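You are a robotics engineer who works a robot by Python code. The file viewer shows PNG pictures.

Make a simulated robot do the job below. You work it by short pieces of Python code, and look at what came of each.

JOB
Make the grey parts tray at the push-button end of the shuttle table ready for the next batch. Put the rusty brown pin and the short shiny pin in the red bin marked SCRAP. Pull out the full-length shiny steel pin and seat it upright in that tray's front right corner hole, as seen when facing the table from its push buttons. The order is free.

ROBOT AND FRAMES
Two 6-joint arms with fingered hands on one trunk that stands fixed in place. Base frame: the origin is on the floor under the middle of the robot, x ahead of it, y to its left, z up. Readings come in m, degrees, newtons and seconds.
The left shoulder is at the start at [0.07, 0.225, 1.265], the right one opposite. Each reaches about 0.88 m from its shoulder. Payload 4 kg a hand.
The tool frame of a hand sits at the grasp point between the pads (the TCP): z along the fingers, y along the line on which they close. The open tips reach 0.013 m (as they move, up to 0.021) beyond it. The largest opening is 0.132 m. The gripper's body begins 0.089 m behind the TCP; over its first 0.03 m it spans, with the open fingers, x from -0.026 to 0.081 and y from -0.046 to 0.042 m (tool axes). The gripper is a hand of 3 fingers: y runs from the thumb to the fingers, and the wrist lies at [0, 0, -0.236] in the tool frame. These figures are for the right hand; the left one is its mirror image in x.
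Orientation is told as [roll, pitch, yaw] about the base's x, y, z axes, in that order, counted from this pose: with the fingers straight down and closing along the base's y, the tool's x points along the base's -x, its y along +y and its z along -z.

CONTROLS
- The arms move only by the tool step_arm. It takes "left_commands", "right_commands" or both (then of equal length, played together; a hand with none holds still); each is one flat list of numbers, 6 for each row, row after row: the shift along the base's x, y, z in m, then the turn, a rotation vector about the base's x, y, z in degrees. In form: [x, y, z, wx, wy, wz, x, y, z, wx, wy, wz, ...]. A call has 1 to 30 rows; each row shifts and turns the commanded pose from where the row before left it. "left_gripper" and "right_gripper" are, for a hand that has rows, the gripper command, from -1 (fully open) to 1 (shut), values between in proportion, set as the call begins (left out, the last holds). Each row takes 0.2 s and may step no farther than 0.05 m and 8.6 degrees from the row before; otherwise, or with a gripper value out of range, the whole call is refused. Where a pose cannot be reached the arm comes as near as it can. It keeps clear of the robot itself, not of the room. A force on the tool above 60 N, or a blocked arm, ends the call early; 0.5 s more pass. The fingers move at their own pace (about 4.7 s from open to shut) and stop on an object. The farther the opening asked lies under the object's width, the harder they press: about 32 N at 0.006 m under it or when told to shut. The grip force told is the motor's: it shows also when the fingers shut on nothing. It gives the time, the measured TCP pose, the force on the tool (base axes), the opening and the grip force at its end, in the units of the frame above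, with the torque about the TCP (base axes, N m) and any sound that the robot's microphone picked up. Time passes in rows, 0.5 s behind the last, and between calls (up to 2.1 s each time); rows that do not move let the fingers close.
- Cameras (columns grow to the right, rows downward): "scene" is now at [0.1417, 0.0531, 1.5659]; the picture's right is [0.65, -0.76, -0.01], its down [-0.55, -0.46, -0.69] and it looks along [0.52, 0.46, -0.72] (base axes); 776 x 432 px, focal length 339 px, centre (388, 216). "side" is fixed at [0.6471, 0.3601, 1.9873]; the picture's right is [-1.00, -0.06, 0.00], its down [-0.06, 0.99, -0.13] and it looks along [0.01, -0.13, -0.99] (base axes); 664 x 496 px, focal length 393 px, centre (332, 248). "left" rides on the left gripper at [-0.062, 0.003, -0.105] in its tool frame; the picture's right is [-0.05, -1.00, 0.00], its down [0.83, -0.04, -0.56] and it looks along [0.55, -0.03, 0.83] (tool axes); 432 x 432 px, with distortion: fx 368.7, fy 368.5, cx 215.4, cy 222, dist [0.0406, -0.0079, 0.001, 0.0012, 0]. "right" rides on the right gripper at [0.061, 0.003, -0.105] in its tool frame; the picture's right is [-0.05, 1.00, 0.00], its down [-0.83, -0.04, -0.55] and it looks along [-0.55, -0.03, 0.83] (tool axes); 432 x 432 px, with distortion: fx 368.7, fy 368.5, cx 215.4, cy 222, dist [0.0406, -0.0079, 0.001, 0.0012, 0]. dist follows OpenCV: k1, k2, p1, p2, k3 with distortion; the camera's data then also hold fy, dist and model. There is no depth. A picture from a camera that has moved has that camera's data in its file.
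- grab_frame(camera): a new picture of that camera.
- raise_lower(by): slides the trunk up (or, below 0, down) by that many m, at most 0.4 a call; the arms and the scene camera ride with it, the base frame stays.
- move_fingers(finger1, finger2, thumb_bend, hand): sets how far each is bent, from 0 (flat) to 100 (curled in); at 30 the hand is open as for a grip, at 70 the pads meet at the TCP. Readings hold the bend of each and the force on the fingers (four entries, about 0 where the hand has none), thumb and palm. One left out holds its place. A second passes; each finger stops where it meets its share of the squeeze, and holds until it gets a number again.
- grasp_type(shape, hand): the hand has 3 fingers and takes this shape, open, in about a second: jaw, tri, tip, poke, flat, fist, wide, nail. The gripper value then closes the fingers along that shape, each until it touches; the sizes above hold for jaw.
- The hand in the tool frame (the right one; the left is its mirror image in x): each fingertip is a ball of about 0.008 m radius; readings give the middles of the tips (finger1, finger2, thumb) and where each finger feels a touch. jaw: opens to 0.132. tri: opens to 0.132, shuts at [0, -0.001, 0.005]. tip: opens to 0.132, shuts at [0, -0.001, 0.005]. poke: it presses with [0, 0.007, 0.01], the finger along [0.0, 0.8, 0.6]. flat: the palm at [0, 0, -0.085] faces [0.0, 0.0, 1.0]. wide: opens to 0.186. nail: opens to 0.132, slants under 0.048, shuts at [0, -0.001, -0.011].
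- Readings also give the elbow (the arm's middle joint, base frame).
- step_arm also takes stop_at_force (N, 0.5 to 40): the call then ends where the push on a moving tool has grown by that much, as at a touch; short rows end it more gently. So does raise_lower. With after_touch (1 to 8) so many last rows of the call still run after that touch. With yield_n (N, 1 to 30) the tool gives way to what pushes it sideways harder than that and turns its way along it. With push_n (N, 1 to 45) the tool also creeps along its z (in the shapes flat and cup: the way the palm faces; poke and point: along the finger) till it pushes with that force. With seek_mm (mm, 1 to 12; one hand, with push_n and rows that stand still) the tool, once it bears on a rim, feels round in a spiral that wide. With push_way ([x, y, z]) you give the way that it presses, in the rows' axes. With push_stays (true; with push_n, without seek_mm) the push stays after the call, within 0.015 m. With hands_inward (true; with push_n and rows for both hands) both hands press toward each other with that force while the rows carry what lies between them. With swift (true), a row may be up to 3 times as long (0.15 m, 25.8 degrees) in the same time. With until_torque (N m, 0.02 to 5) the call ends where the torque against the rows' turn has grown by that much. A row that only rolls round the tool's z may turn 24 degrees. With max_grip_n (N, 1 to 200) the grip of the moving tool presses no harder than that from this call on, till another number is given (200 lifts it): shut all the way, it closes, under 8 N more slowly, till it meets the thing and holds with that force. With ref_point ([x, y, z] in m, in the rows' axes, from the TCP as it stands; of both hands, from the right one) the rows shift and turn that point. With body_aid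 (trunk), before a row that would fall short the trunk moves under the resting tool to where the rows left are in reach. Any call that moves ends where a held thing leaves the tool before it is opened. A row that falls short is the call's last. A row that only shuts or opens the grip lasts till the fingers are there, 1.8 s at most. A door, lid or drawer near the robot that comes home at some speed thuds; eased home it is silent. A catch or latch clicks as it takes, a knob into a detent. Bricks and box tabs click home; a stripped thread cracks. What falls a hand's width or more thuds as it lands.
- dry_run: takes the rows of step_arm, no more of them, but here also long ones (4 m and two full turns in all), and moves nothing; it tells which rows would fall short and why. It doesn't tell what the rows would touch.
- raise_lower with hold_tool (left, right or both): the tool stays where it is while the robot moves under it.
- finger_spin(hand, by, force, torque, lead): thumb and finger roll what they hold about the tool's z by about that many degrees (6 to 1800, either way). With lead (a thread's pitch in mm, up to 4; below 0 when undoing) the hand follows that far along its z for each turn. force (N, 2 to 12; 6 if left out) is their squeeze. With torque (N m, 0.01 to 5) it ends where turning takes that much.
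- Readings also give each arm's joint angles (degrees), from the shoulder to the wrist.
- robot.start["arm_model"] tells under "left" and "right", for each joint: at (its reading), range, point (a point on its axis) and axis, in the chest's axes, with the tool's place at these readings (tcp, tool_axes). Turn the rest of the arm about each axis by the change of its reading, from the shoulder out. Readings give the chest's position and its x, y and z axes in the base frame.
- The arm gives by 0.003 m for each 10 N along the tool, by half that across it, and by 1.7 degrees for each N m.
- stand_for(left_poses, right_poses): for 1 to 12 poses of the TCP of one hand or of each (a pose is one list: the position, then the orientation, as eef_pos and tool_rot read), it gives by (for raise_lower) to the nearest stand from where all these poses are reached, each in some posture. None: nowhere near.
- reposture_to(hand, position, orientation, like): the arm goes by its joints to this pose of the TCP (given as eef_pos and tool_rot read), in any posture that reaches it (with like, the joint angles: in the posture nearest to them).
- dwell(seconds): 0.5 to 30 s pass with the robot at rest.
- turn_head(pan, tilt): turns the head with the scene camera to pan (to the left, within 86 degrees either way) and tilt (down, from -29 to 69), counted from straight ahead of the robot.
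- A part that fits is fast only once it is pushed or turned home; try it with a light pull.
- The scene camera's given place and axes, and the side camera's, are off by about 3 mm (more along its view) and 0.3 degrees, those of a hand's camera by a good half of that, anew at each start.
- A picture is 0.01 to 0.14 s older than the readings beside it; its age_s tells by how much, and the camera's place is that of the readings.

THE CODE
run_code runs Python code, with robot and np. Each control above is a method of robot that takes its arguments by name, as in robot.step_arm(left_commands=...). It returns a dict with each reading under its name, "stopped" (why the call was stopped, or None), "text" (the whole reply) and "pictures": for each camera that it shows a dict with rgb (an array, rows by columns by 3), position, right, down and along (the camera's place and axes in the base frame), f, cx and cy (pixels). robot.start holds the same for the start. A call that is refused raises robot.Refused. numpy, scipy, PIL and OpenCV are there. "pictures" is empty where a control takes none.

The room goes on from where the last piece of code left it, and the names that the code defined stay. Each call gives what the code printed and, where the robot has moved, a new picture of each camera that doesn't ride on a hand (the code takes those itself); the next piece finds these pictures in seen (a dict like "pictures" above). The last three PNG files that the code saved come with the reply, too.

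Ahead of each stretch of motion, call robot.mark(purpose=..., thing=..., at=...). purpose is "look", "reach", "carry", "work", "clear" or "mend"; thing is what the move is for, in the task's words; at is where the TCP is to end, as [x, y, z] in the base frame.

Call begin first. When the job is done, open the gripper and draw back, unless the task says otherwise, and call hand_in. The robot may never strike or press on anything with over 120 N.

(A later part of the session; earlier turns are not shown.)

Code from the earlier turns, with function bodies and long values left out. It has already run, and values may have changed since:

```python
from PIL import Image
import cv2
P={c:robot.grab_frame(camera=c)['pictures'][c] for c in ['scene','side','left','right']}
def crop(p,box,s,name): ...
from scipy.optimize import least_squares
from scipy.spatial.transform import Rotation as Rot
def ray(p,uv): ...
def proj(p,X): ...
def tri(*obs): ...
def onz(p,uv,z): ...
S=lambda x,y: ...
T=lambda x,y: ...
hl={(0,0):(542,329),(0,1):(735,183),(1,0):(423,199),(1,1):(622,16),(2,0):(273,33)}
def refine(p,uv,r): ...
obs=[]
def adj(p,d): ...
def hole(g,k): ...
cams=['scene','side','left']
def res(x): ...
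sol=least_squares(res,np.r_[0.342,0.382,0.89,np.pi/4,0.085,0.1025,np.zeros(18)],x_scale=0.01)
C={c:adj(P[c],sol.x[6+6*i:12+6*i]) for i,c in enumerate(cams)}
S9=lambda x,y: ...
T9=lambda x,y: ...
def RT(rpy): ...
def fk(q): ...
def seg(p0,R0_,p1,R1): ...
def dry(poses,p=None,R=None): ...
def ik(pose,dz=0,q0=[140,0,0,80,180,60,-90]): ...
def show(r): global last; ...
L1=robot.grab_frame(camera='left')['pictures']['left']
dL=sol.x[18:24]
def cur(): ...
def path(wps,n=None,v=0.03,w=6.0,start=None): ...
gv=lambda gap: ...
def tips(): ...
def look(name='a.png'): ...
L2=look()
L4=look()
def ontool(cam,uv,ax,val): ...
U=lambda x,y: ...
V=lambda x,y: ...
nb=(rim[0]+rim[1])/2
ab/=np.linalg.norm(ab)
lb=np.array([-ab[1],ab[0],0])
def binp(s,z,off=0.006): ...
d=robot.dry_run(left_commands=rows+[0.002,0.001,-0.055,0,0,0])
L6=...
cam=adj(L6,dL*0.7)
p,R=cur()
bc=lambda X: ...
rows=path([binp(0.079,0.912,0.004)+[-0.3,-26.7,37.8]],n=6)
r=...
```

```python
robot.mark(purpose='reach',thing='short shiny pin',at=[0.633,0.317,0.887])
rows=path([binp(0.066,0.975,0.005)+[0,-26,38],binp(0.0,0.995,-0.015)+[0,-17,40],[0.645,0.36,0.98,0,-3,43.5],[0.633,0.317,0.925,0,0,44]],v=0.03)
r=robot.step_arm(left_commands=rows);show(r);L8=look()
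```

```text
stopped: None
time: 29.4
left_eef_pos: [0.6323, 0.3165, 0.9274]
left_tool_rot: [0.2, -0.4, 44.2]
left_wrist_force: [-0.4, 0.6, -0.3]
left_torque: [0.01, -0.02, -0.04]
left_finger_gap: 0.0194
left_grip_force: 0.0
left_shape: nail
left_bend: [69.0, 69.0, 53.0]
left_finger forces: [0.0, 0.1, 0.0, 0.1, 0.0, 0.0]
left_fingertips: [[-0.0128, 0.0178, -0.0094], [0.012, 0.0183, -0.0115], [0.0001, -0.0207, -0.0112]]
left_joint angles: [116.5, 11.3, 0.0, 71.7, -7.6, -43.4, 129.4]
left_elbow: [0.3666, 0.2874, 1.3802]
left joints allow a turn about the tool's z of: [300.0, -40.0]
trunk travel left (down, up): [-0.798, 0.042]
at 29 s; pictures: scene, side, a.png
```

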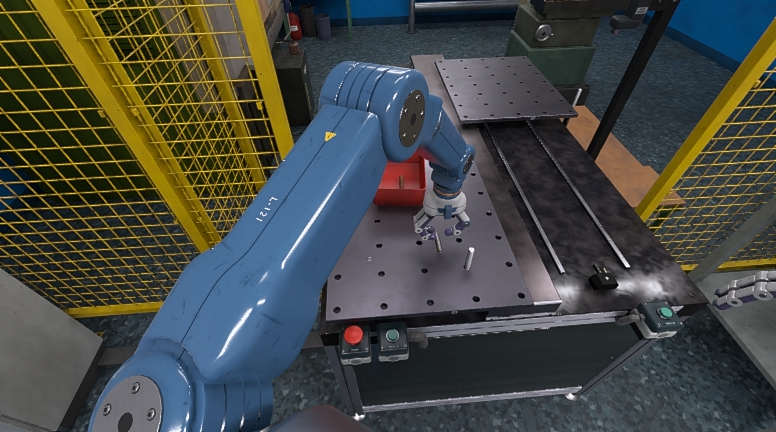

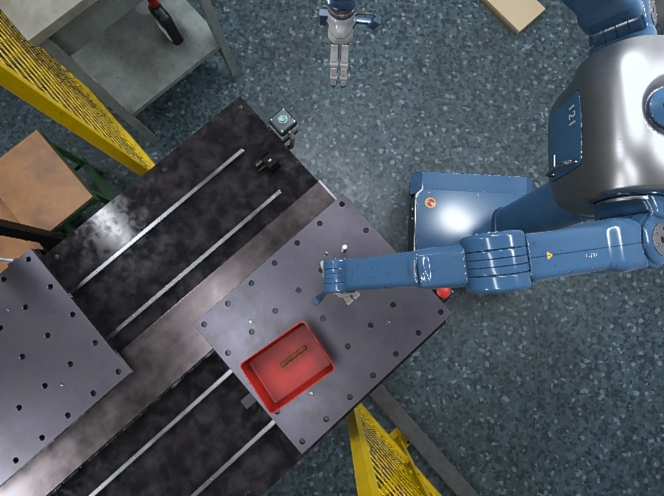

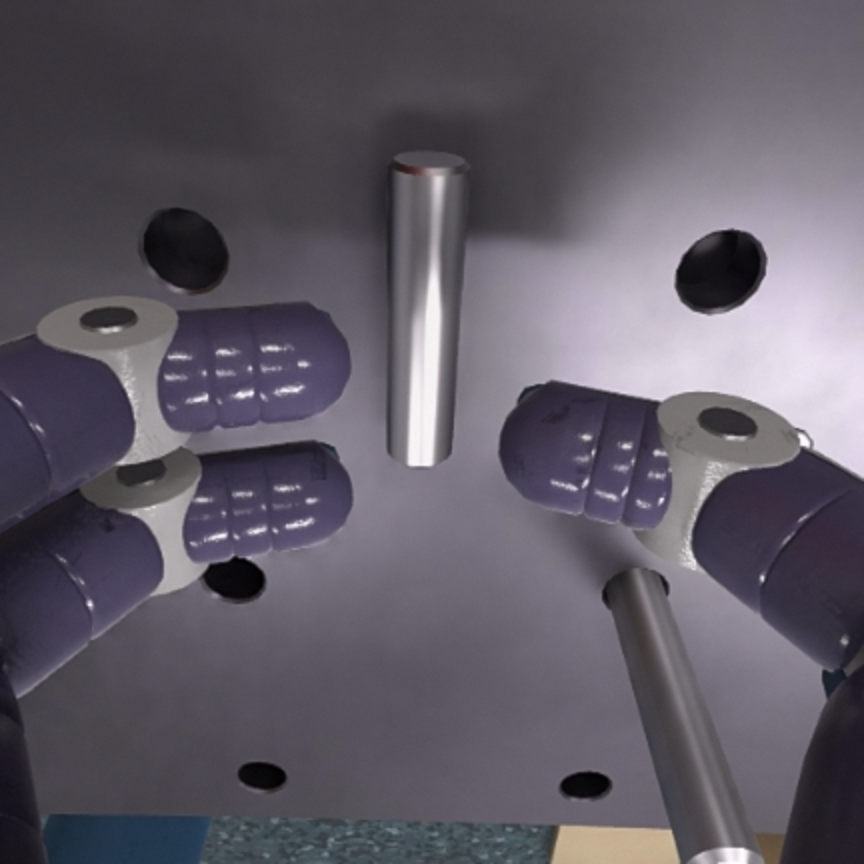

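```python
views=[(P['left'],{k:np.array(v)/2 for k,v in hl.items()}),
 (L1,{(0,2):(126,89),(0,3):(275,97.25),(0,4):(423,104)}),
 (L2,{(0,3):(325.25,179)}),
 (L8,{k:np.array(v)/2 for k,v in {(2,2):(184,251),(2,3):(721,271),(1,2):(234,580),(1,3):(635.5,591),(0,2):(262,776.5),(0,3):(585.5,786)}.items()})]
def fit():
    def res(x):
        g=x[:6];Cc={c:adj(P[c],x[6+6*i:12+6*i]) for i,c in enumerate(cams[:2])}
        r=[(proj(Cc[c],hole(g,k))-uv)/0.4 for c,k,uv in obs if c!='left']
        for j,(cam,o) in enumerate(views):
            q=adj(cam,x[18:24]);q['position']=q['position']+x[24+3*j:27+3*j]
            r+=[(proj(q,hole(g,k))-np.array(uv))/0.6 for k,uv in o.items()]
        for i,s in enumerate([1,1,0.55]): r.append(x[6+6*i:12+6*i]/(s*np.array([.002,.002,.004,.0035,.0035,.0035])))
        r.append(x[24:]/0.0007);r.append([(g[2]-0.8895)/0.001])
        return np.concatenate(r)
    return least_squares(res,np.r_[sol.x[:24],np.zeros(3*len(views))],x_scale=0.01,loss='soft_l1')
s2=fit();G2=s2.x[:6];dL2=s2.x[18:24];print(G2,s2.x[6:24].reshape(3,6),s2.x[24:].reshape(-1,3),np.median(np.abs(s2.fun)))
print('src',hole(G2,(1,3)),'dst',hole(G2,(0,4)))
Z=G2[2];cam=adj(L8,dL2)
a=onz(cam,(429/2,162/2),Z+.0068);b=onz(cam,(420/2,451/2),Z+.0068);print(a,b,(a+b)/2,np.linalg.norm(a-b),np.degrees(np.arctan2(*(a-b)[[1,0]])))
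print('hole13',onz(cam,(635.5/2,591/2),Z))
cam=adj(L4,dL2);a4=onz(cam,(455/2,148/2),Z+.0068);b4=onz(cam,(424/2,634/2),Z+.0068);print('rusty in grip',(a4+b4)/2,np.linalg.norm(a4-b4))
```

```text
[0.341  0.3816 0.89   0.7868 0.0851 0.1024] [[-0.0008 -0.0005  0.004  -0.0038  0.0016  0.0019]
 [ 0.0001  0.0008 -0.005  -0.0018  0.0024  0.0002]
 [ 0.0004 -0.0005  0.0041 -0.0012  0.0008 -0.0009]] [[ 0.0001 -0.0003  0.0003]
 [-0.0008 -0.0004  0.    ]
 [ 0.0009  0.0004 -0.0003]
 [-0.0002 -0.     -0.0004]] 0.2082438394938206
src [0.6187 0.2248 0.89  ] dst [0.6311 0.0922 0.89  ]
[0.6526 0.3389 0.8968] [0.6109 0.2967 0.8968] [0.6317 0.3178 0.8968] 0.059246985507294375 45.344171625250546
hole13 [0.6188 0.2245 0.89  ]
rusty in grip [0.5307 0.1987 0.8968] 0.08360977431109586
at 29 s; pictures: none, as the robot has not moved
```

```python
p,R=cur();w=np.degrees(Rot.from_matrix(RT([0,0,45.2])@R.T).as_rotvec())
rows=[-0.0011,0.002,-0.015,*map(float,w), 0,0,-0.014,0,0,0]+[0,0,-0.002,0,0,0]*8
r=robot.step_arm(left_commands=rows,stop_at_force=3,left_gripper=gv(0.025));show(r)
L9=look('b.png')
if r['left_eef_pos'][2]<0.8895:
    r=robot.step_arm(left_commands=[0]*6*4,left_gripper=1,max_grip_n=6,push_n=3);show(r)
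    if 0.006<r['left_finger_gap']<0.014:
        robot.mark(purpose='carry',thing='short shiny pin',at=[float(v) for v in binp(0.079,0.915)])
        r=robot.step_arm(left_commands=[0,0,0.008,0,0,0]*4);show(r)
L10=look()
```

```text
stopped: stopped in row 9 (left hand): the force on the tool changed by as much as was asked; the commanded pose now lies on the row's line, as far along as the tool got
time: 32.6
left_eef_pos: [0.6317, 0.3189, 0.8881]
left_tool_rot: [0.3, 0.0, 45.0]
left_wrist_force: [-0.4, -0.7, -0.1]
left_torque: [0.01, 0.04, 0.04]
left_finger_gap: 0.0243
left_grip_force: 0.1
left_shape: nail
left_bend: [68.0, 68.0, 52.0]
left_finger forces: [0.1, 0.0, 0.0, 0.0, 0.0, 0.0]
left_fingertips: [[-0.0128, 0.0199, -0.0112], [0.0117, 0.0198, -0.0114], [0.0, -0.0228, -0.0122]]
left_joint angles: [111.1, 11.4, 0.0, 68.6, -6.1, -41.3, 128.8]
left_elbow: [0.3766, 0.2868, 1.35]
left joints allow a turn about the tool's z of: [300.0, -40.0]
trunk travel left (down, up): [-0.798, 0.042]
stopped in row 9 (left hand): the force on the tool changed by as much as was asked; the commanded pose now lies on the row's line, as far along as the tool got
stopped: None
time: 34.9
left_eef_pos: [0.6312, 0.3171, 0.8861]
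left_tool_rot: [0.2, -0.1, 45.0]
left_wrist_force: [0.7, 0.7, 3.8]
left_mean force: [0.86, 0.29, 3.31]
left_torque: [-0.01, 0.03, 0.01]
left_finger_gap: 0.0097
left_grip_force: 5.7
left_shape: nail
left_bend: [73.0, 73.0, 56.0]
left_finger forces: [3.9, 3.6, 0.1, 0.0, 5.9, 0.0]
left_fingertips: [[-0.0121, 0.0109, -0.0109], [0.0121, 0.0111, -0.0105], [0.0, -0.0146, -0.0124]]
left_touch: [[-0.0121, 0.0069, -0.0086], [0.0125, 0.0065, -0.0092], [-0.0003, -0.0093, -0.011]]
left_joint angles: [110.9, 11.4, 0.0, 68.4, -6.1, -41.2, 128.7]
left_elbow: [0.3767, 0.2865, 1.3502]
left joints allow a turn about the tool's z of: [300.0, -40.0]
trunk travel left (down, up): [-0.798, 0.042]
stopped: None
time: 36.3
left_eef_pos: [0.6309, 0.319, 0.9174]
left_tool_rot: [0.3, -0.1, 45.0]
left_wrist_force: [0.2, 0.0, -0.8]
left_torque: [-0.02, -0.02, 0.04]
left_finger_gap: 0.0094
left_grip_force: 6.2
left_shape: nail
left_bend: [73.0, 73.0, 56.0]
left_finger forces: [2.3, 2.4, 0.1, 0.0, 4.6, 0.1]
left_fingertips: [[-0.0121, 0.0123, -0.0106], [0.0111, 0.0121, -0.0109], [0.0, -0.0146, -0.0124]]
left_touch: [[-0.0124, 0.0049, -0.0111], [0.0117, 0.0055, -0.0103], [0.0002, -0.0085, -0.0122]]
left_joint angles: [115.3, 11.7, 0.0, 70.8, -7.2, -43.3, 129.4]
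left_elbow: [0.366, 0.2904, 1.3736]
left joints allow a turn about the tool's z of: [300.0, -40.0]
trunk travel left (down, up): [-0.798, 0.042]
at 36 s; pictures: scene, side, b.png, a.png
```

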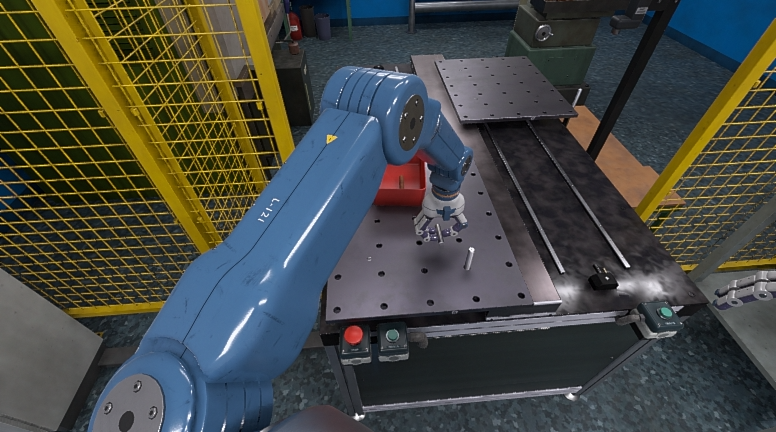

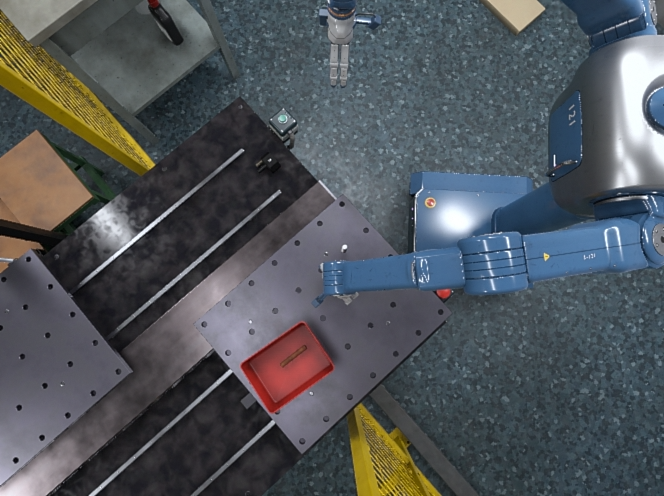

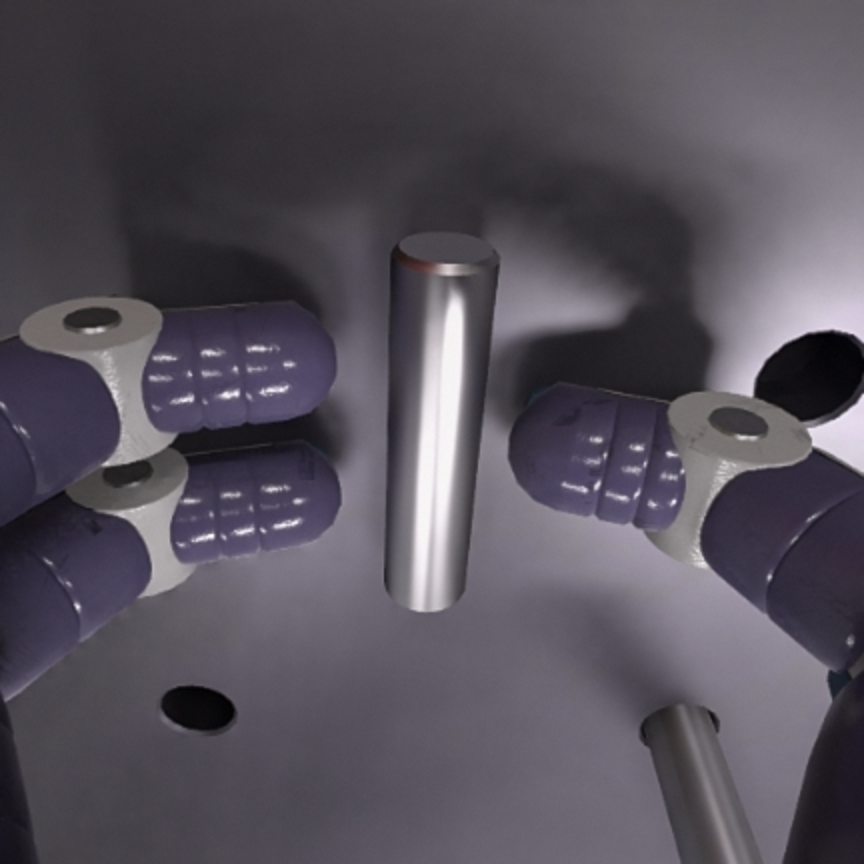

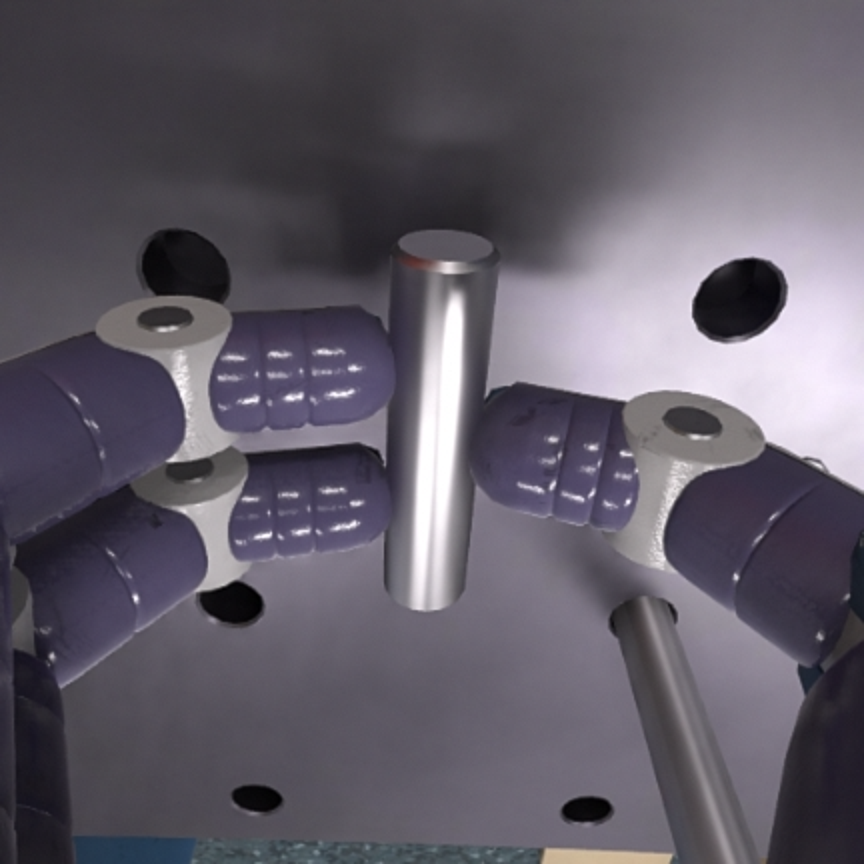

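```python
print('rusty',bc(onz(C['side'],(282,365),.899)),bc(onz(C['side'],(306,348),.899)))
rows=path([[0.642,0.355,0.982,0,-3,44],binp(0.0,1.003,-0.012)+[0,-18,40],binp(0.058,0.992,0.005)+[0,-26,38],binp(0.076,0.945,0.006)+[0,-27,38]],v=0.03)
r=robot.step_arm(left_commands=rows,max_grip_n=8);show(r);b_=bc(cur()[0]);print(b_)
if r['stopped'] is None and abs(b_[1]-0.006)<0.003 and r['left_finger_gap']>0.005:
    r=robot.step_arm(left_commands=path([binp(0.079,0.915,0.005)+list(last['left_tool_rot'])],n=4),stop_at_force=3);show(r)
    if r['left_eef_pos'][2]<0.922:
        robot.mark(purpose='clear',thing='short shiny pin',at=[float(v) for v in binp(0.05,0.99)])
        r=robot.step_arm(left_commands=[0]*6,left_gripper=gv(0.021));show(r)
L11=look()
```

```text
rusty [ 0.1192 -0.0075  0.899 ] [ 0.0406 -0.0077  0.899 ]
stopped: None
time: 40.1
left_eef_pos: [0.7295, 0.5291, 0.9456]
left_tool_rot: [-0.1, -26.6, 37.9]
left_wrist_force: [-0.6, 0.2, 0.2]
left_torque: [-0.01, 0.04, 0.0]
left_finger_gap: 0.0087
left_grip_force: 8.4
left_shape: nail
left_bend: [73.0, 73.0, 56.0]
left_finger forces: [3.1, 3.3, 0.0, 0.0, 6.3, 0.1]
left_fingertips: [[-0.0121, 0.0123, -0.0106], [0.0121, 0.0106, -0.0112], [0.0, -0.0146, -0.0124]]
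left_touch: [[-0.0126, 0.0053, -0.0108], [0.0116, 0.0048, -0.0112], [-0.0002, -0.0078, -0.0118]]
left_joint angles: [105.6, 25.3, 0.0, 46.9, -21.9, -31.8, 118.1]
left_elbow: [0.3581, 0.3658, 1.3149]
left joints allow a turn about the tool's z of: [280.0, -50.0]
trunk travel left (down, up): [-0.798, 0.042]
[0.0755 0.0033 0.9456]
stopped: None
time: 41.8
left_eef_pos: [0.7295, 0.5337, 0.9133]
left_tool_rot: [-0.3, -26.8, 38.0]
left_wrist_force: [-0.4, -0.2, -0.3]
left_torque: [-0.01, 0.03, 0.02]
left_finger_gap: 0.0087
left_grip_force: 8.1
left_shape: nail
left_bend: [73.0, 73.0, 56.0]
left_finger forces: [3.1, 3.3, 0.1, 0.0, 6.3, 0.0]
left_fingertips: [[-0.0121, 0.0123, -0.0106], [0.0121, 0.0106, -0.0112], [0.0, -0.0146, -0.0124]]
left_touch: [[-0.0121, 0.0055, -0.0119], [0.0121, 0.0058, -0.0109], [0.0003, -0.0077, -0.0104]]
left_joint angles: [100.3, 25.0, 0.0, 42.9, -18.6, -30.3, 116.3]
left_elbow: [0.3621, 0.3632, 1.2898]
left joints allow a turn about the tool's z of: [280.0, -60.0]
trunk travel left (down, up): [-0.798, 0.042]
stopped: None
time: 43.8
left_eef_pos: [0.7288, 0.5334, 0.9147]
left_tool_rot: [-0.3, -26.5, 37.9]
left_wrist_force: [0.1, 0.6, 0.0]
left_mean force: [0.55, -0.49, -0.24]
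left_torque: [-0.01, 0.01, 0.02]
left_finger_gap: 0.0206
left_grip_force: 0.0
left_shape: nail
left_bend: [70.0, 69.0, 53.0]
left_finger forces: [0.1, 0.1, 0.0, 0.0, 0.0, 0.0]
left_fingertips: [[-0.0118, 0.0175, -0.0116], [0.0124, 0.0188, -0.011], [-0.0004, -0.0203, -0.012]]
left_joint angles: [99.7, 25.0, 0.0, 41.7, -17.3, -31.2, 115.1]
left_elbow: [0.3625, 0.362, 1.2866]
left joints allow a turn about the tool's z of: [280.0, -60.0]
trunk travel left (down, up): [-0.798, 0.042]
at 44 s; pictures: scene, side, a.png
```

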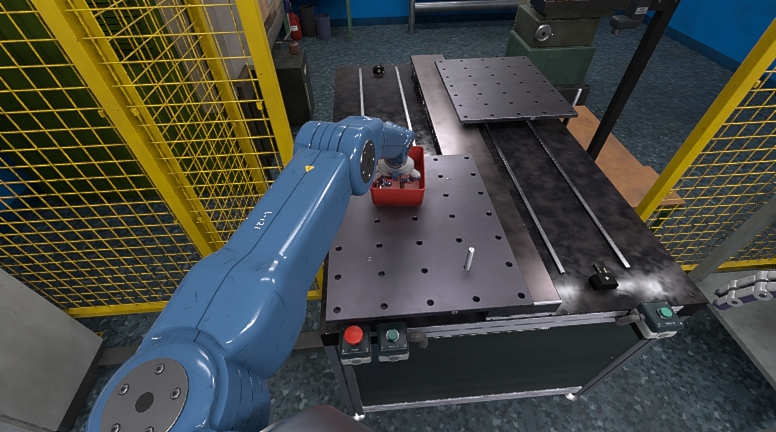

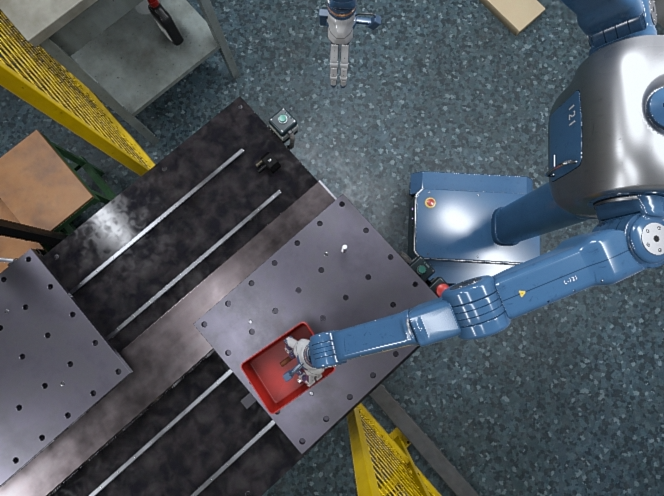

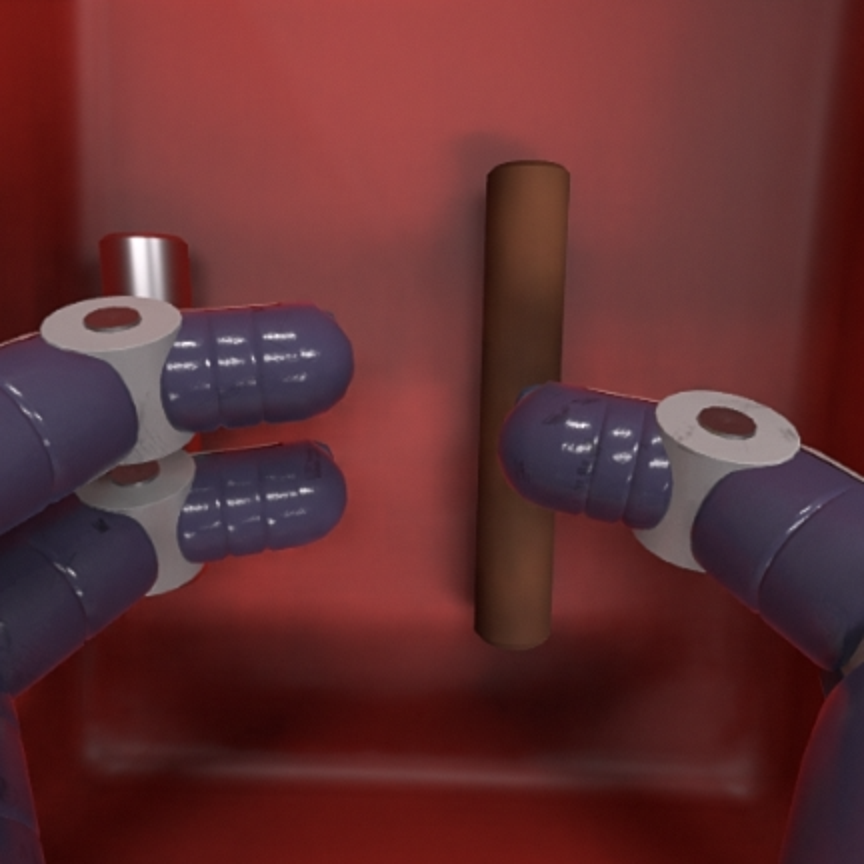

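```python
src=hole(G2,(1,3));dst=hole(G2,(0,4))
yl=np.array([-.7071,.7071,0]);tg=src-0.0018*yl
robot.mark(purpose='reach',thing='full-length shiny steel pin',at=[float(tg[0]),float(tg[1]),0.924])
rows=path([binp(0.066,0.975,0.006)+[0,-26,38],binp(0.0,0.997,-0.015)+[0,-17,40],[0.632,0.30,0.995,0,-3,44],[tg[0],tg[1],0.968,0,0,45]],v=0.03)
r=robot.step_arm(left_commands=rows);show(r);L12=look()
crop(seen['side'],(230,310,345,425),9,'b.png')
```

```text
stopped: None
time: 47.9
left_eef_pos: [0.6211, 0.2246, 0.9694]
left_tool_rot: [-0.1, -0.5, 45.0]
left_wrist_force: [0.5, -0.2, -0.6]
left_torque: [0.01, -0.01, 0.0]
left_finger_gap: 0.0205
left_grip_force: 0.1
left_shape: nail
left_bend: [70.0, 69.0, 53.0]
left_finger forces: [0.0, 0.1, 0.0, 0.0, 0.0, 0.0]
left_fingertips: [[-0.0118, 0.0175, -0.0116], [0.0116, 0.0184, -0.011], [-0.0004, -0.0203, -0.012]]
left_joint angles: [124.6, -0.4, 0.0, 80.3, -0.3, -42.7, 135.5]
left_elbow: [0.3523, 0.223, 1.4219]
left joints allow a turn about the tool's z of: [300.0, -30.0]
trunk travel left (down, up): [-0.798, 0.042]
at 48 s; pictures: scene, side, a.png, b.png
```

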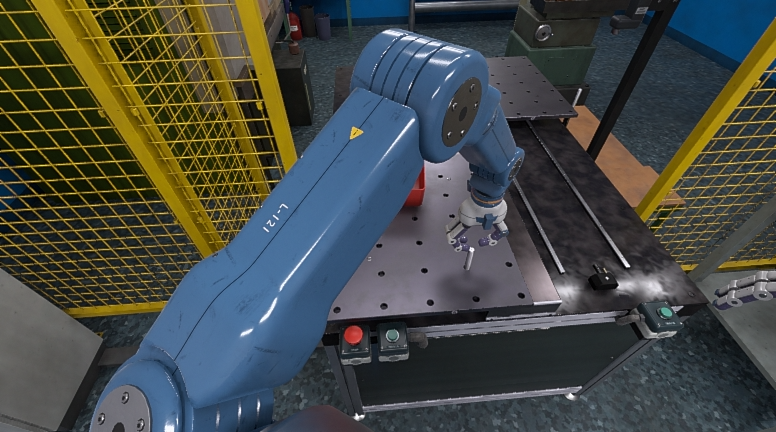

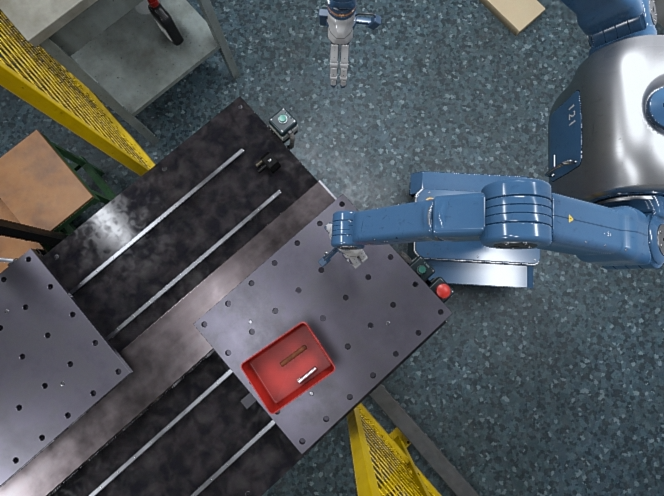

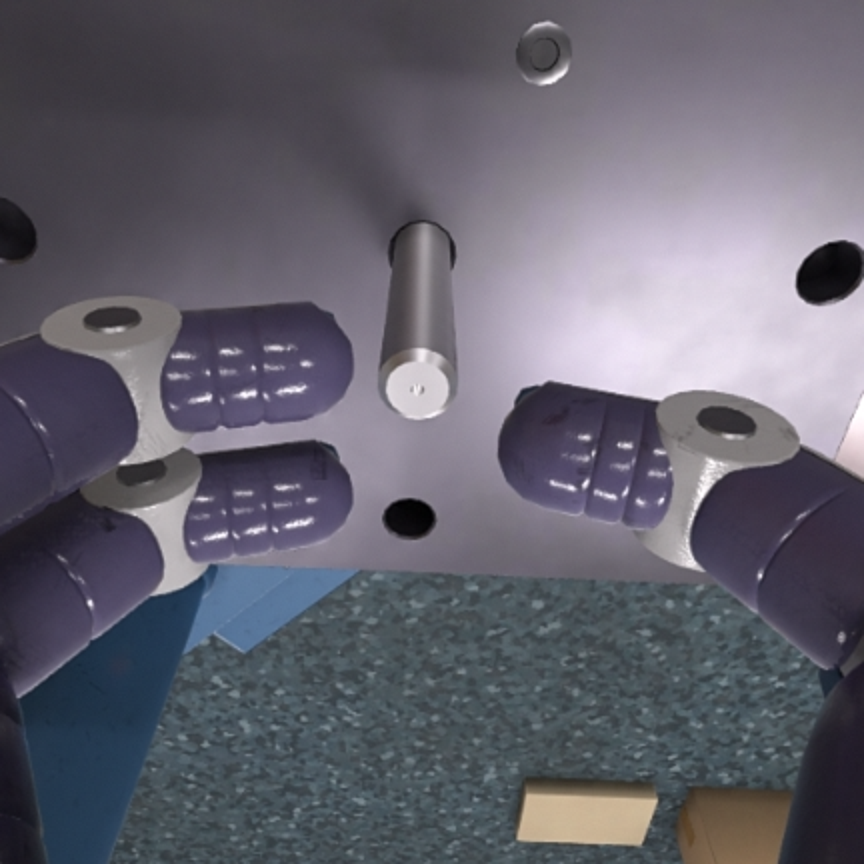

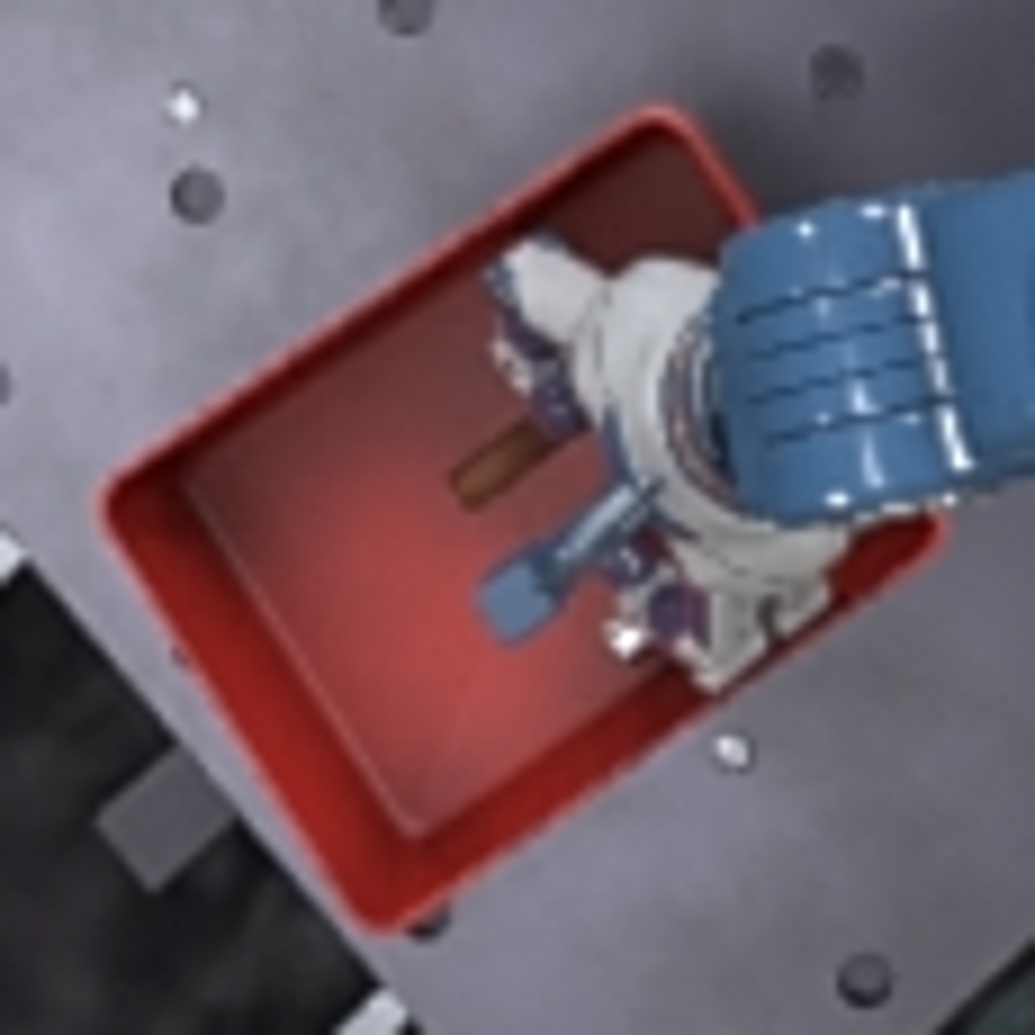

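```python
h2=lambda d:{k:np.array(v)/2 for k,v in d.items()}
views+=[(L10,h2({(2,3):(740,299),(0,2):(257.5,799),(0,3):(587,810)})),(L9,h2({(1,2):(199,710)})),(L12,h2({(1,3):(422.5,249.5),(0,3):(409.5,519),(1,4):(831,273)}))]
s2=fit();G2=s2.x[:6];dL2=s2.x[18:24];print(G2,s2.x[6:24].reshape(3,6),s2.x[24:].reshape(-1,3),np.median(np.abs(s2.fun)))
src=hole(G2,(1,3));dst=hole(G2,(0,4));Z=G2[2];print(src,dst)
C2={c:adj(P[c],s2.x[6+6*i:12+6*i]) for i,c in enumerate(cams[:2])}
p,R=cur();cam=adj(L12,dL2)
top,e=tri((cam,(417/2,389/2)),(C2['scene'],S9(465,266)),(C2['side'],T9(314,512)));print('top',top,e,R.T@(top-p))
hb=onz(cam,(422.5/2,249.5/2),Z);print('hole',hb,R.T@(hb-p))
for n,uv,z in [('f1',(292,364),-0.0115),('f2',(298,496),-0.0115),('th',(558,448),-0.012)]: print(n,ontool(cam,np.array(uv)/2,2,z),ontool(L12,np.array(uv)/2,2,z))
```

```text
[0.341  0.3816 0.89   0.7862 0.0851 0.1025] [[-0.0008 -0.0006  0.0038 -0.0038  0.0019  0.0023]
 [ 0.0001  0.0007 -0.0051 -0.0017  0.0024  0.0007]
 [ 0.0004 -0.0006  0.0039 -0.0019  0.0007 -0.0013]] [[ 0.0002 -0.0003  0.0004]
 [-0.0008 -0.0005  0.0001]
 [ 0.0008  0.0003 -0.0002]
 [-0.0003 -0.0003 -0.0004]
 [ 0.0003  0.0007  0.0001]
 [ 0.     -0.0002  0.0001]
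 [-0.0002  0.0002 -0.0003]] 0.23103065954977353
[0.6187 0.2246 0.89  ] [0.6311 0.092  0.89  ]
top [0.6182 0.2246 0.9599] [0.0003, 0.0002, 0.0001] [0.0021 0.002  0.0095]
hole [0.6193 0.2248 0.89  ] [0.0018 0.0016 0.0794]
f1 [-0.0126  0.019  -0.0115] [-0.0125  0.0202 -0.0115]
f2 [ 0.0101  0.0192 -0.0115] [ 0.011   0.0204 -0.0115]
th [-0.0012 -0.019  -0.012 ] [-0.0007 -0.0192 -0.012 ]
at 48 s; pictures: none, as the robot has not moved
```

```python
rows=path([[0.6193,0.2228,0.95,0,0,45],[0.6193,0.2228,0.924,0,0,45]],n=6)
r=robot.step_arm(left_commands=rows);show(r);L13=look()
```

```text
stopped: None
time: 49.5
left_eef_pos: [0.619, 0.2216, 0.9224]
left_tool_rot: [0.0, 0.0, 45.1]
left_wrist_force: [-0.1, 1.2, -0.4]
left_torque: [0.05, 0.03, -0.01]
left_finger_gap: 0.0205
left_grip_force: 0.1
left_shape: nail
left_bend: [70.0, 69.0, 53.0]
left_finger forces: [0.0, 0.1, 0.0, 0.0, 0.0, 0.0]
left_fingertips: [[-0.0118, 0.0175, -0.0116], [0.0116, 0.0184, -0.011], [-0.0004, -0.0203, -0.012]]
left_joint angles: [118.4, -0.4, 0.0, 77.9, 0.3, -39.4, 135.2]
left_elbow: [0.3698, 0.2234, 1.3913]
left joints allow a turn about the tool's z of: [300.0, -30.0]
trunk travel left (down, up): [-0.798, 0.042]
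at 49 s; pictures: scene, side, a.png
```

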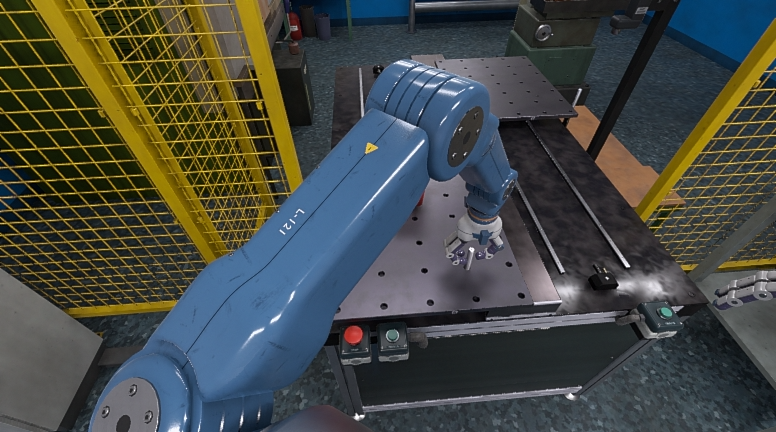

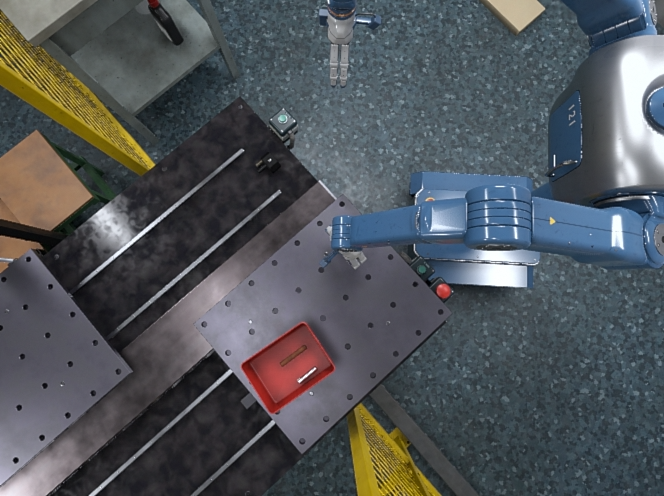

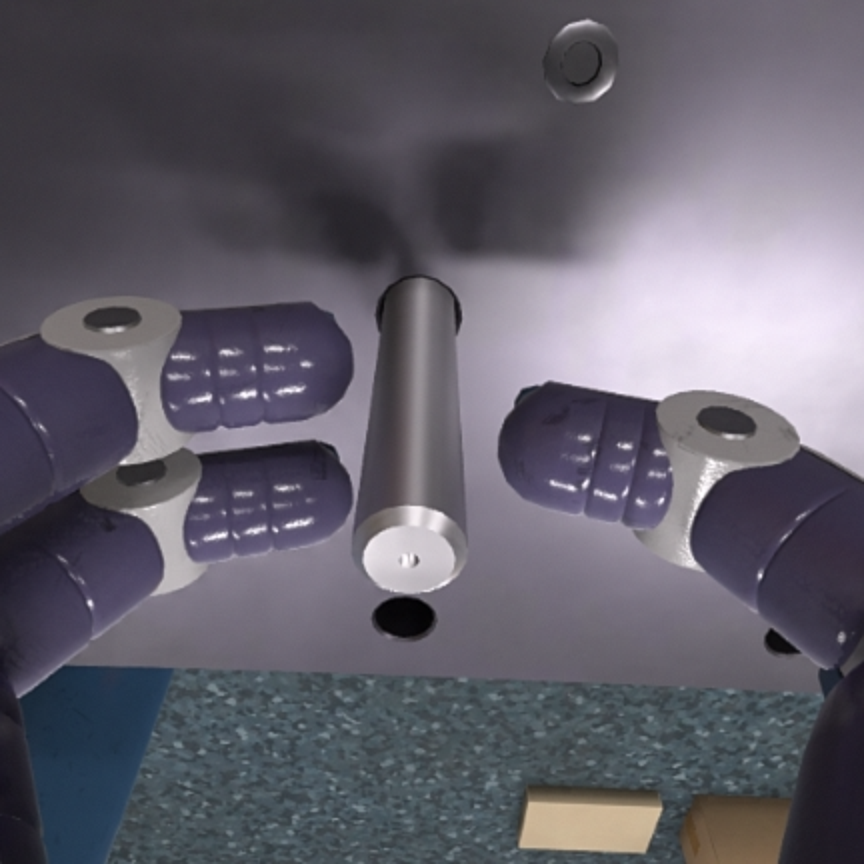

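```python
p,R=cur();cam=adj(L13,dL2)
t13=onz(cam,(408.5/2,560/2),0.96);h13=onz(cam,(418.5/2,313/2),Z)
print(t13,R.T@(t13-p),h13,R.T@(h13-p))
print(tri((cam,(408.5/2,560/2)),(adj(L12,dL2),(417/2,389/2))))
m=h13+(t13-h13)*(p[2]+0.0115-Z)/0.07;print('pin at ball level',R.T@(m-p),proj(cam,m)*2)
p13,R13=p,R
```

```text
[0.619 0.225 0.96 ] [-0.0024  0.0024 -0.0376] [0.6193 0.2252 0.89  ] [-0.0028  0.0023  0.0324]
(array([0.6175, 0.2234, 0.9575]), [0.0001, 0.0001])
pin at ball level [-0.0026  0.0024 -0.0115] [413.5721 436.7423]
at 49 s; pictures: none, as the robot has not moved
```

```python
r=robot.step_arm(left_commands=[0.0005,0.0006,0,0,0,0]+[0]*6*5,left_gripper=1,max_grip_n=7);show(r);L14=look()
```

```text
stopped: None
time: 52.6
left_eef_pos: [0.6205, 0.2233, 0.9221]
left_tool_rot: [0.1, 0.0, 45.1]
left_wrist_force: [-0.5, -0.8, -0.3]
left_mean force: [-0.46, -0.16, 0.12]
left_torque: [0.0, 0.05, -0.02]
left_finger_gap: 0.0024
left_grip_force: 6.8
left_shape: nail
left_bend: [75.0, 74.0, 88.0]
left_finger forces: [2.5, 6.3, 0.0, 0.0, 6.6, 0.0]
left_fingertips: [[-0.0122, 0.0066, -0.0114], [0.0124, 0.0091, -0.0096], [0.001, -0.0118, -0.0121]]
left_touch: [[-0.0062, 0.0035, -0.0108], [0.0066, 0.005, -0.0048], [-0.0001, -0.0049, -0.0122]]
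left_joint angles: [118.2, -0.3, 0.0, 77.5, 0.2, -39.7, 135.1]
left_elbow: [0.3675, 0.2207, 1.3896]
left joints allow a turn about the tool's z of: [300.0, -30.0]
trunk travel left (down, up): [-0.798, 0.042]
at 53 s; pictures: scene, side, a.png
```

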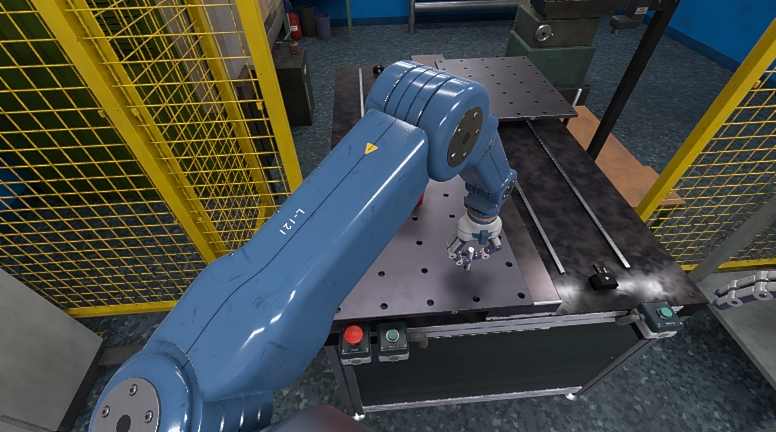

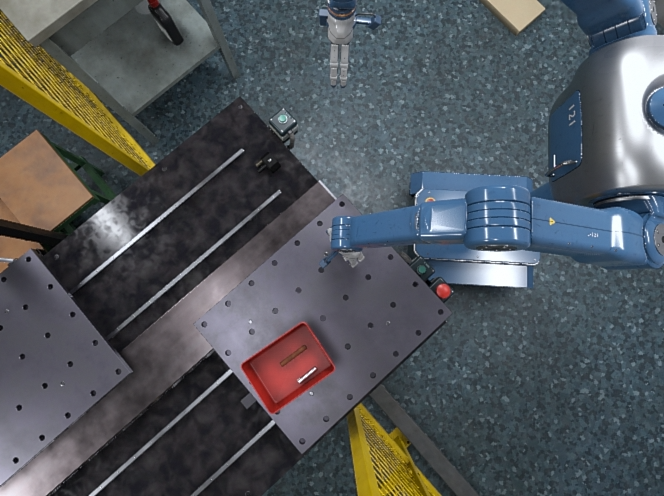

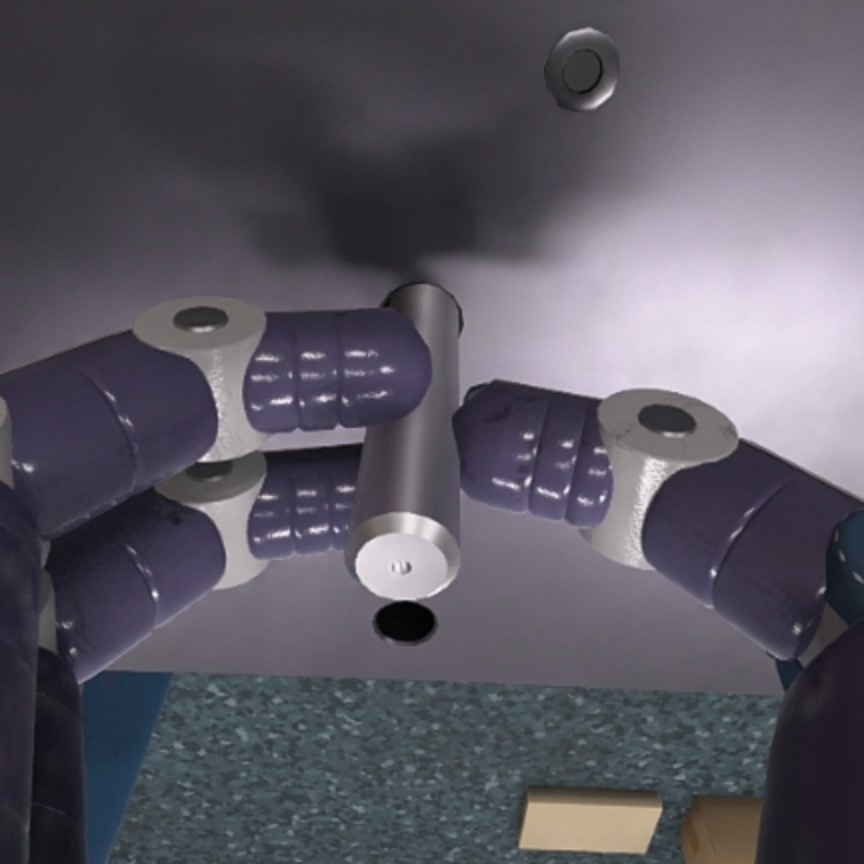

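```python
p14,R14=cur()
robot.mark(purpose='work',thing='full-length shiny steel pin',at=[float(p14[0]),float(p14[1]),0.954])
r=robot.step_arm(left_commands=[0,0,0.003,0,0,0]*2+[0,0,0.005,0,0,0]*5,stop_at_force=12);show(r);L15=look()
sc=robot.grab_frame(camera='scene')['pictures']['scene'];crop(sc,(430,205,530,305),9,'b.png')
```

```text
stopped: None
time: 54.4
left_eef_pos: [0.6194, 0.2224, 0.9526]
left_tool_rot: [0.0, 0.0, 45.1]
left_wrist_force: [-0.1, 0.3, -1.0]
left_torque: [0.03, 0.03, -0.04]
left_finger_gap: 0.0021
left_grip_force: 7.4
left_shape: nail
left_bend: [75.0, 74.0, 88.0]
left_finger forces: [3.2, 4.4, 0.0, 0.0, 5.6, 0.0]
left_fingertips: [[-0.0122, 0.0066, -0.0114], [0.012, 0.0088, -0.0113], [-0.0001, -0.0105, -0.012]]
left_touch: [[-0.006, 0.0041, -0.0119], [0.008, 0.0051, -0.0092], [0.0003, -0.0051, -0.0103]]
left_joint angles: [122.4, -0.4, 0.0, 79.3, 0.3, -41.9, 135.1]
left_elbow: [0.3585, 0.2231, 1.4118]
left joints allow a turn about the tool's z of: [300.0, -30.0]
trunk travel left (down, up): [-0.798, 0.042]
at 54 s; pictures: scene, side, a.png, b.png
```

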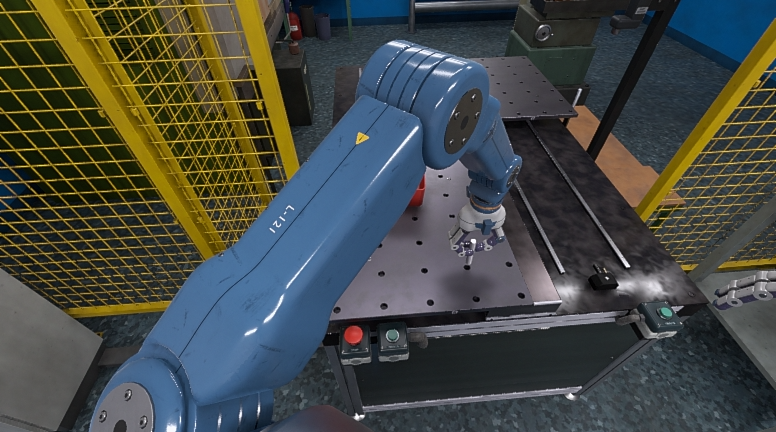

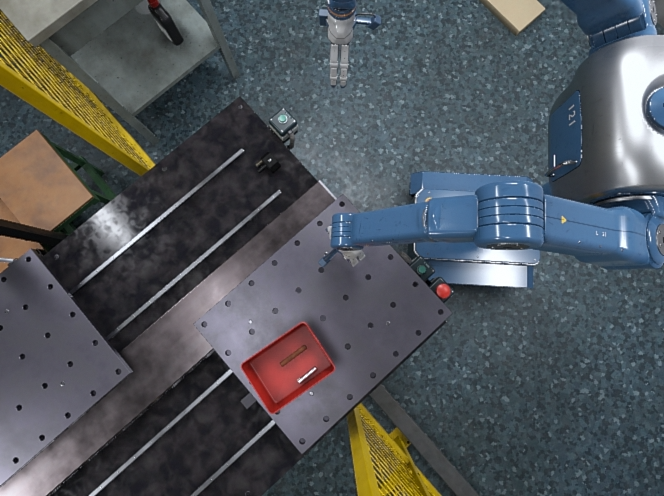

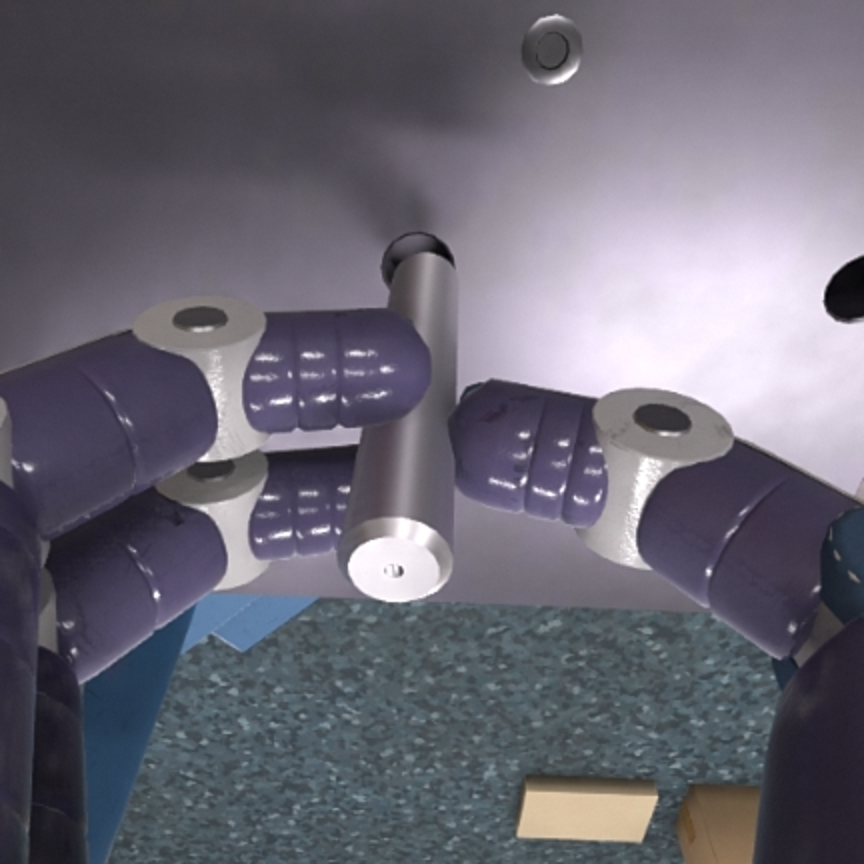

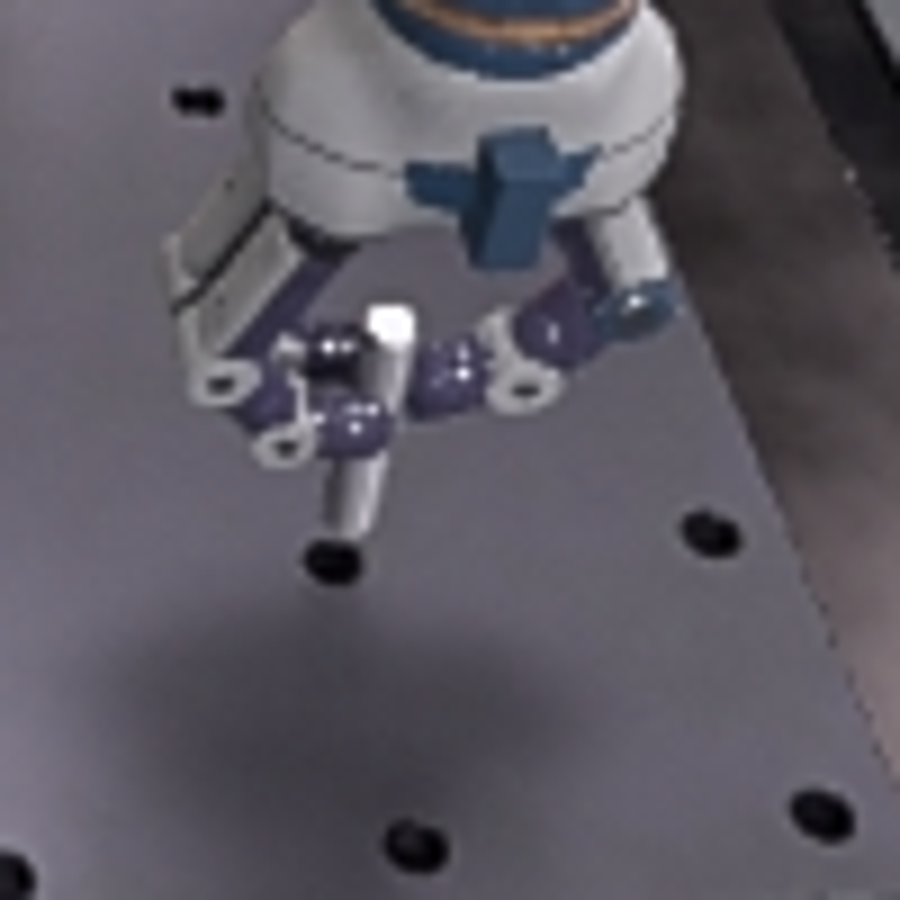

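```python
def ring(c,ax,r,n=72):
    u=np.cross(ax,[1,0,0]);u/=np.linalg.norm(u);v=np.cross(ax,u);t=np.linspace(0,2*np.pi,n)
    return c+r*(np.outer(np.cos(t),u)+np.outer(np.sin(t),v))
def pinfit(cam,topuv,apexuv,Lp=0.082,rp=0.0068):
    p,R=cur();o,d=ray(cam,topuv);ot=R.T@(o-p);dt=R.T@d;top=p+R@(ot+dt*(-0.0378-ot[2])/dt[2])
    def f(x):
        ax=np.array([x[0],x[1],-1]);ax/=np.linalg.norm(ax);uv=proj(cam,ring(top+ax*(Lp-0.002),ax,rp,360))
        return [(uv[:,0].min()+uv[:,0].max())/2-apexuv[0],uv[:,1].min()-apexuv[1]]
    x=least_squares(f,[0.001,0.001],diff_step=1e-2).x;ax=np.array([x[0],x[1],-1]);ax/=np.linalg.norm(ax)
    return top,ax,top+ax*Lp
def overlay(cam,curves,box,s,name):
    im=np.array(Image.fromarray(cam['rgb']).crop(box).resize(((box[2]-box[0])*s,(box[3]-box[1])*s),Image.BICUBIC))
    for c in curves:
        for u,v in (proj(cam,c)-box[:2])*s: cv2.circle(im,(int(u),int(v)),1,(0,255,0),-1)
    Image.fromarray(im).save(name)
cam=adj(L15,dL2);p,R=cur()
top,ax,bot=pinfit(cam,(393.5/2,570/2),(425/2,252/2));print(top,ax,bot,R.T@(top-p),R.T@(bot-p),np.degrees(R.T@ax))
cv=[ring(top+ax*.002,ax,.0068,36),ring(bot-ax*.002,ax,.0068,36),ring(src,np.array([0,0,1.]),.0085,36)]
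overlay(cam,cv,(150,100,270,310),5,'a.png')
overlay(adj(sc,s2.x[6:12]),cv,(450,230,495,280),18,'b.png')
```

```text
[0.6175 0.2243 0.9904] [ 0.0657  0.0131 -0.9978] [0.6229 0.2254 0.9086] [ 0.      0.0027 -0.0378] [-0.0046 -0.0003  0.044 ] [-3.1897 -2.1372 57.167 ]
at 54 s; pictures: a.png, b.png
```

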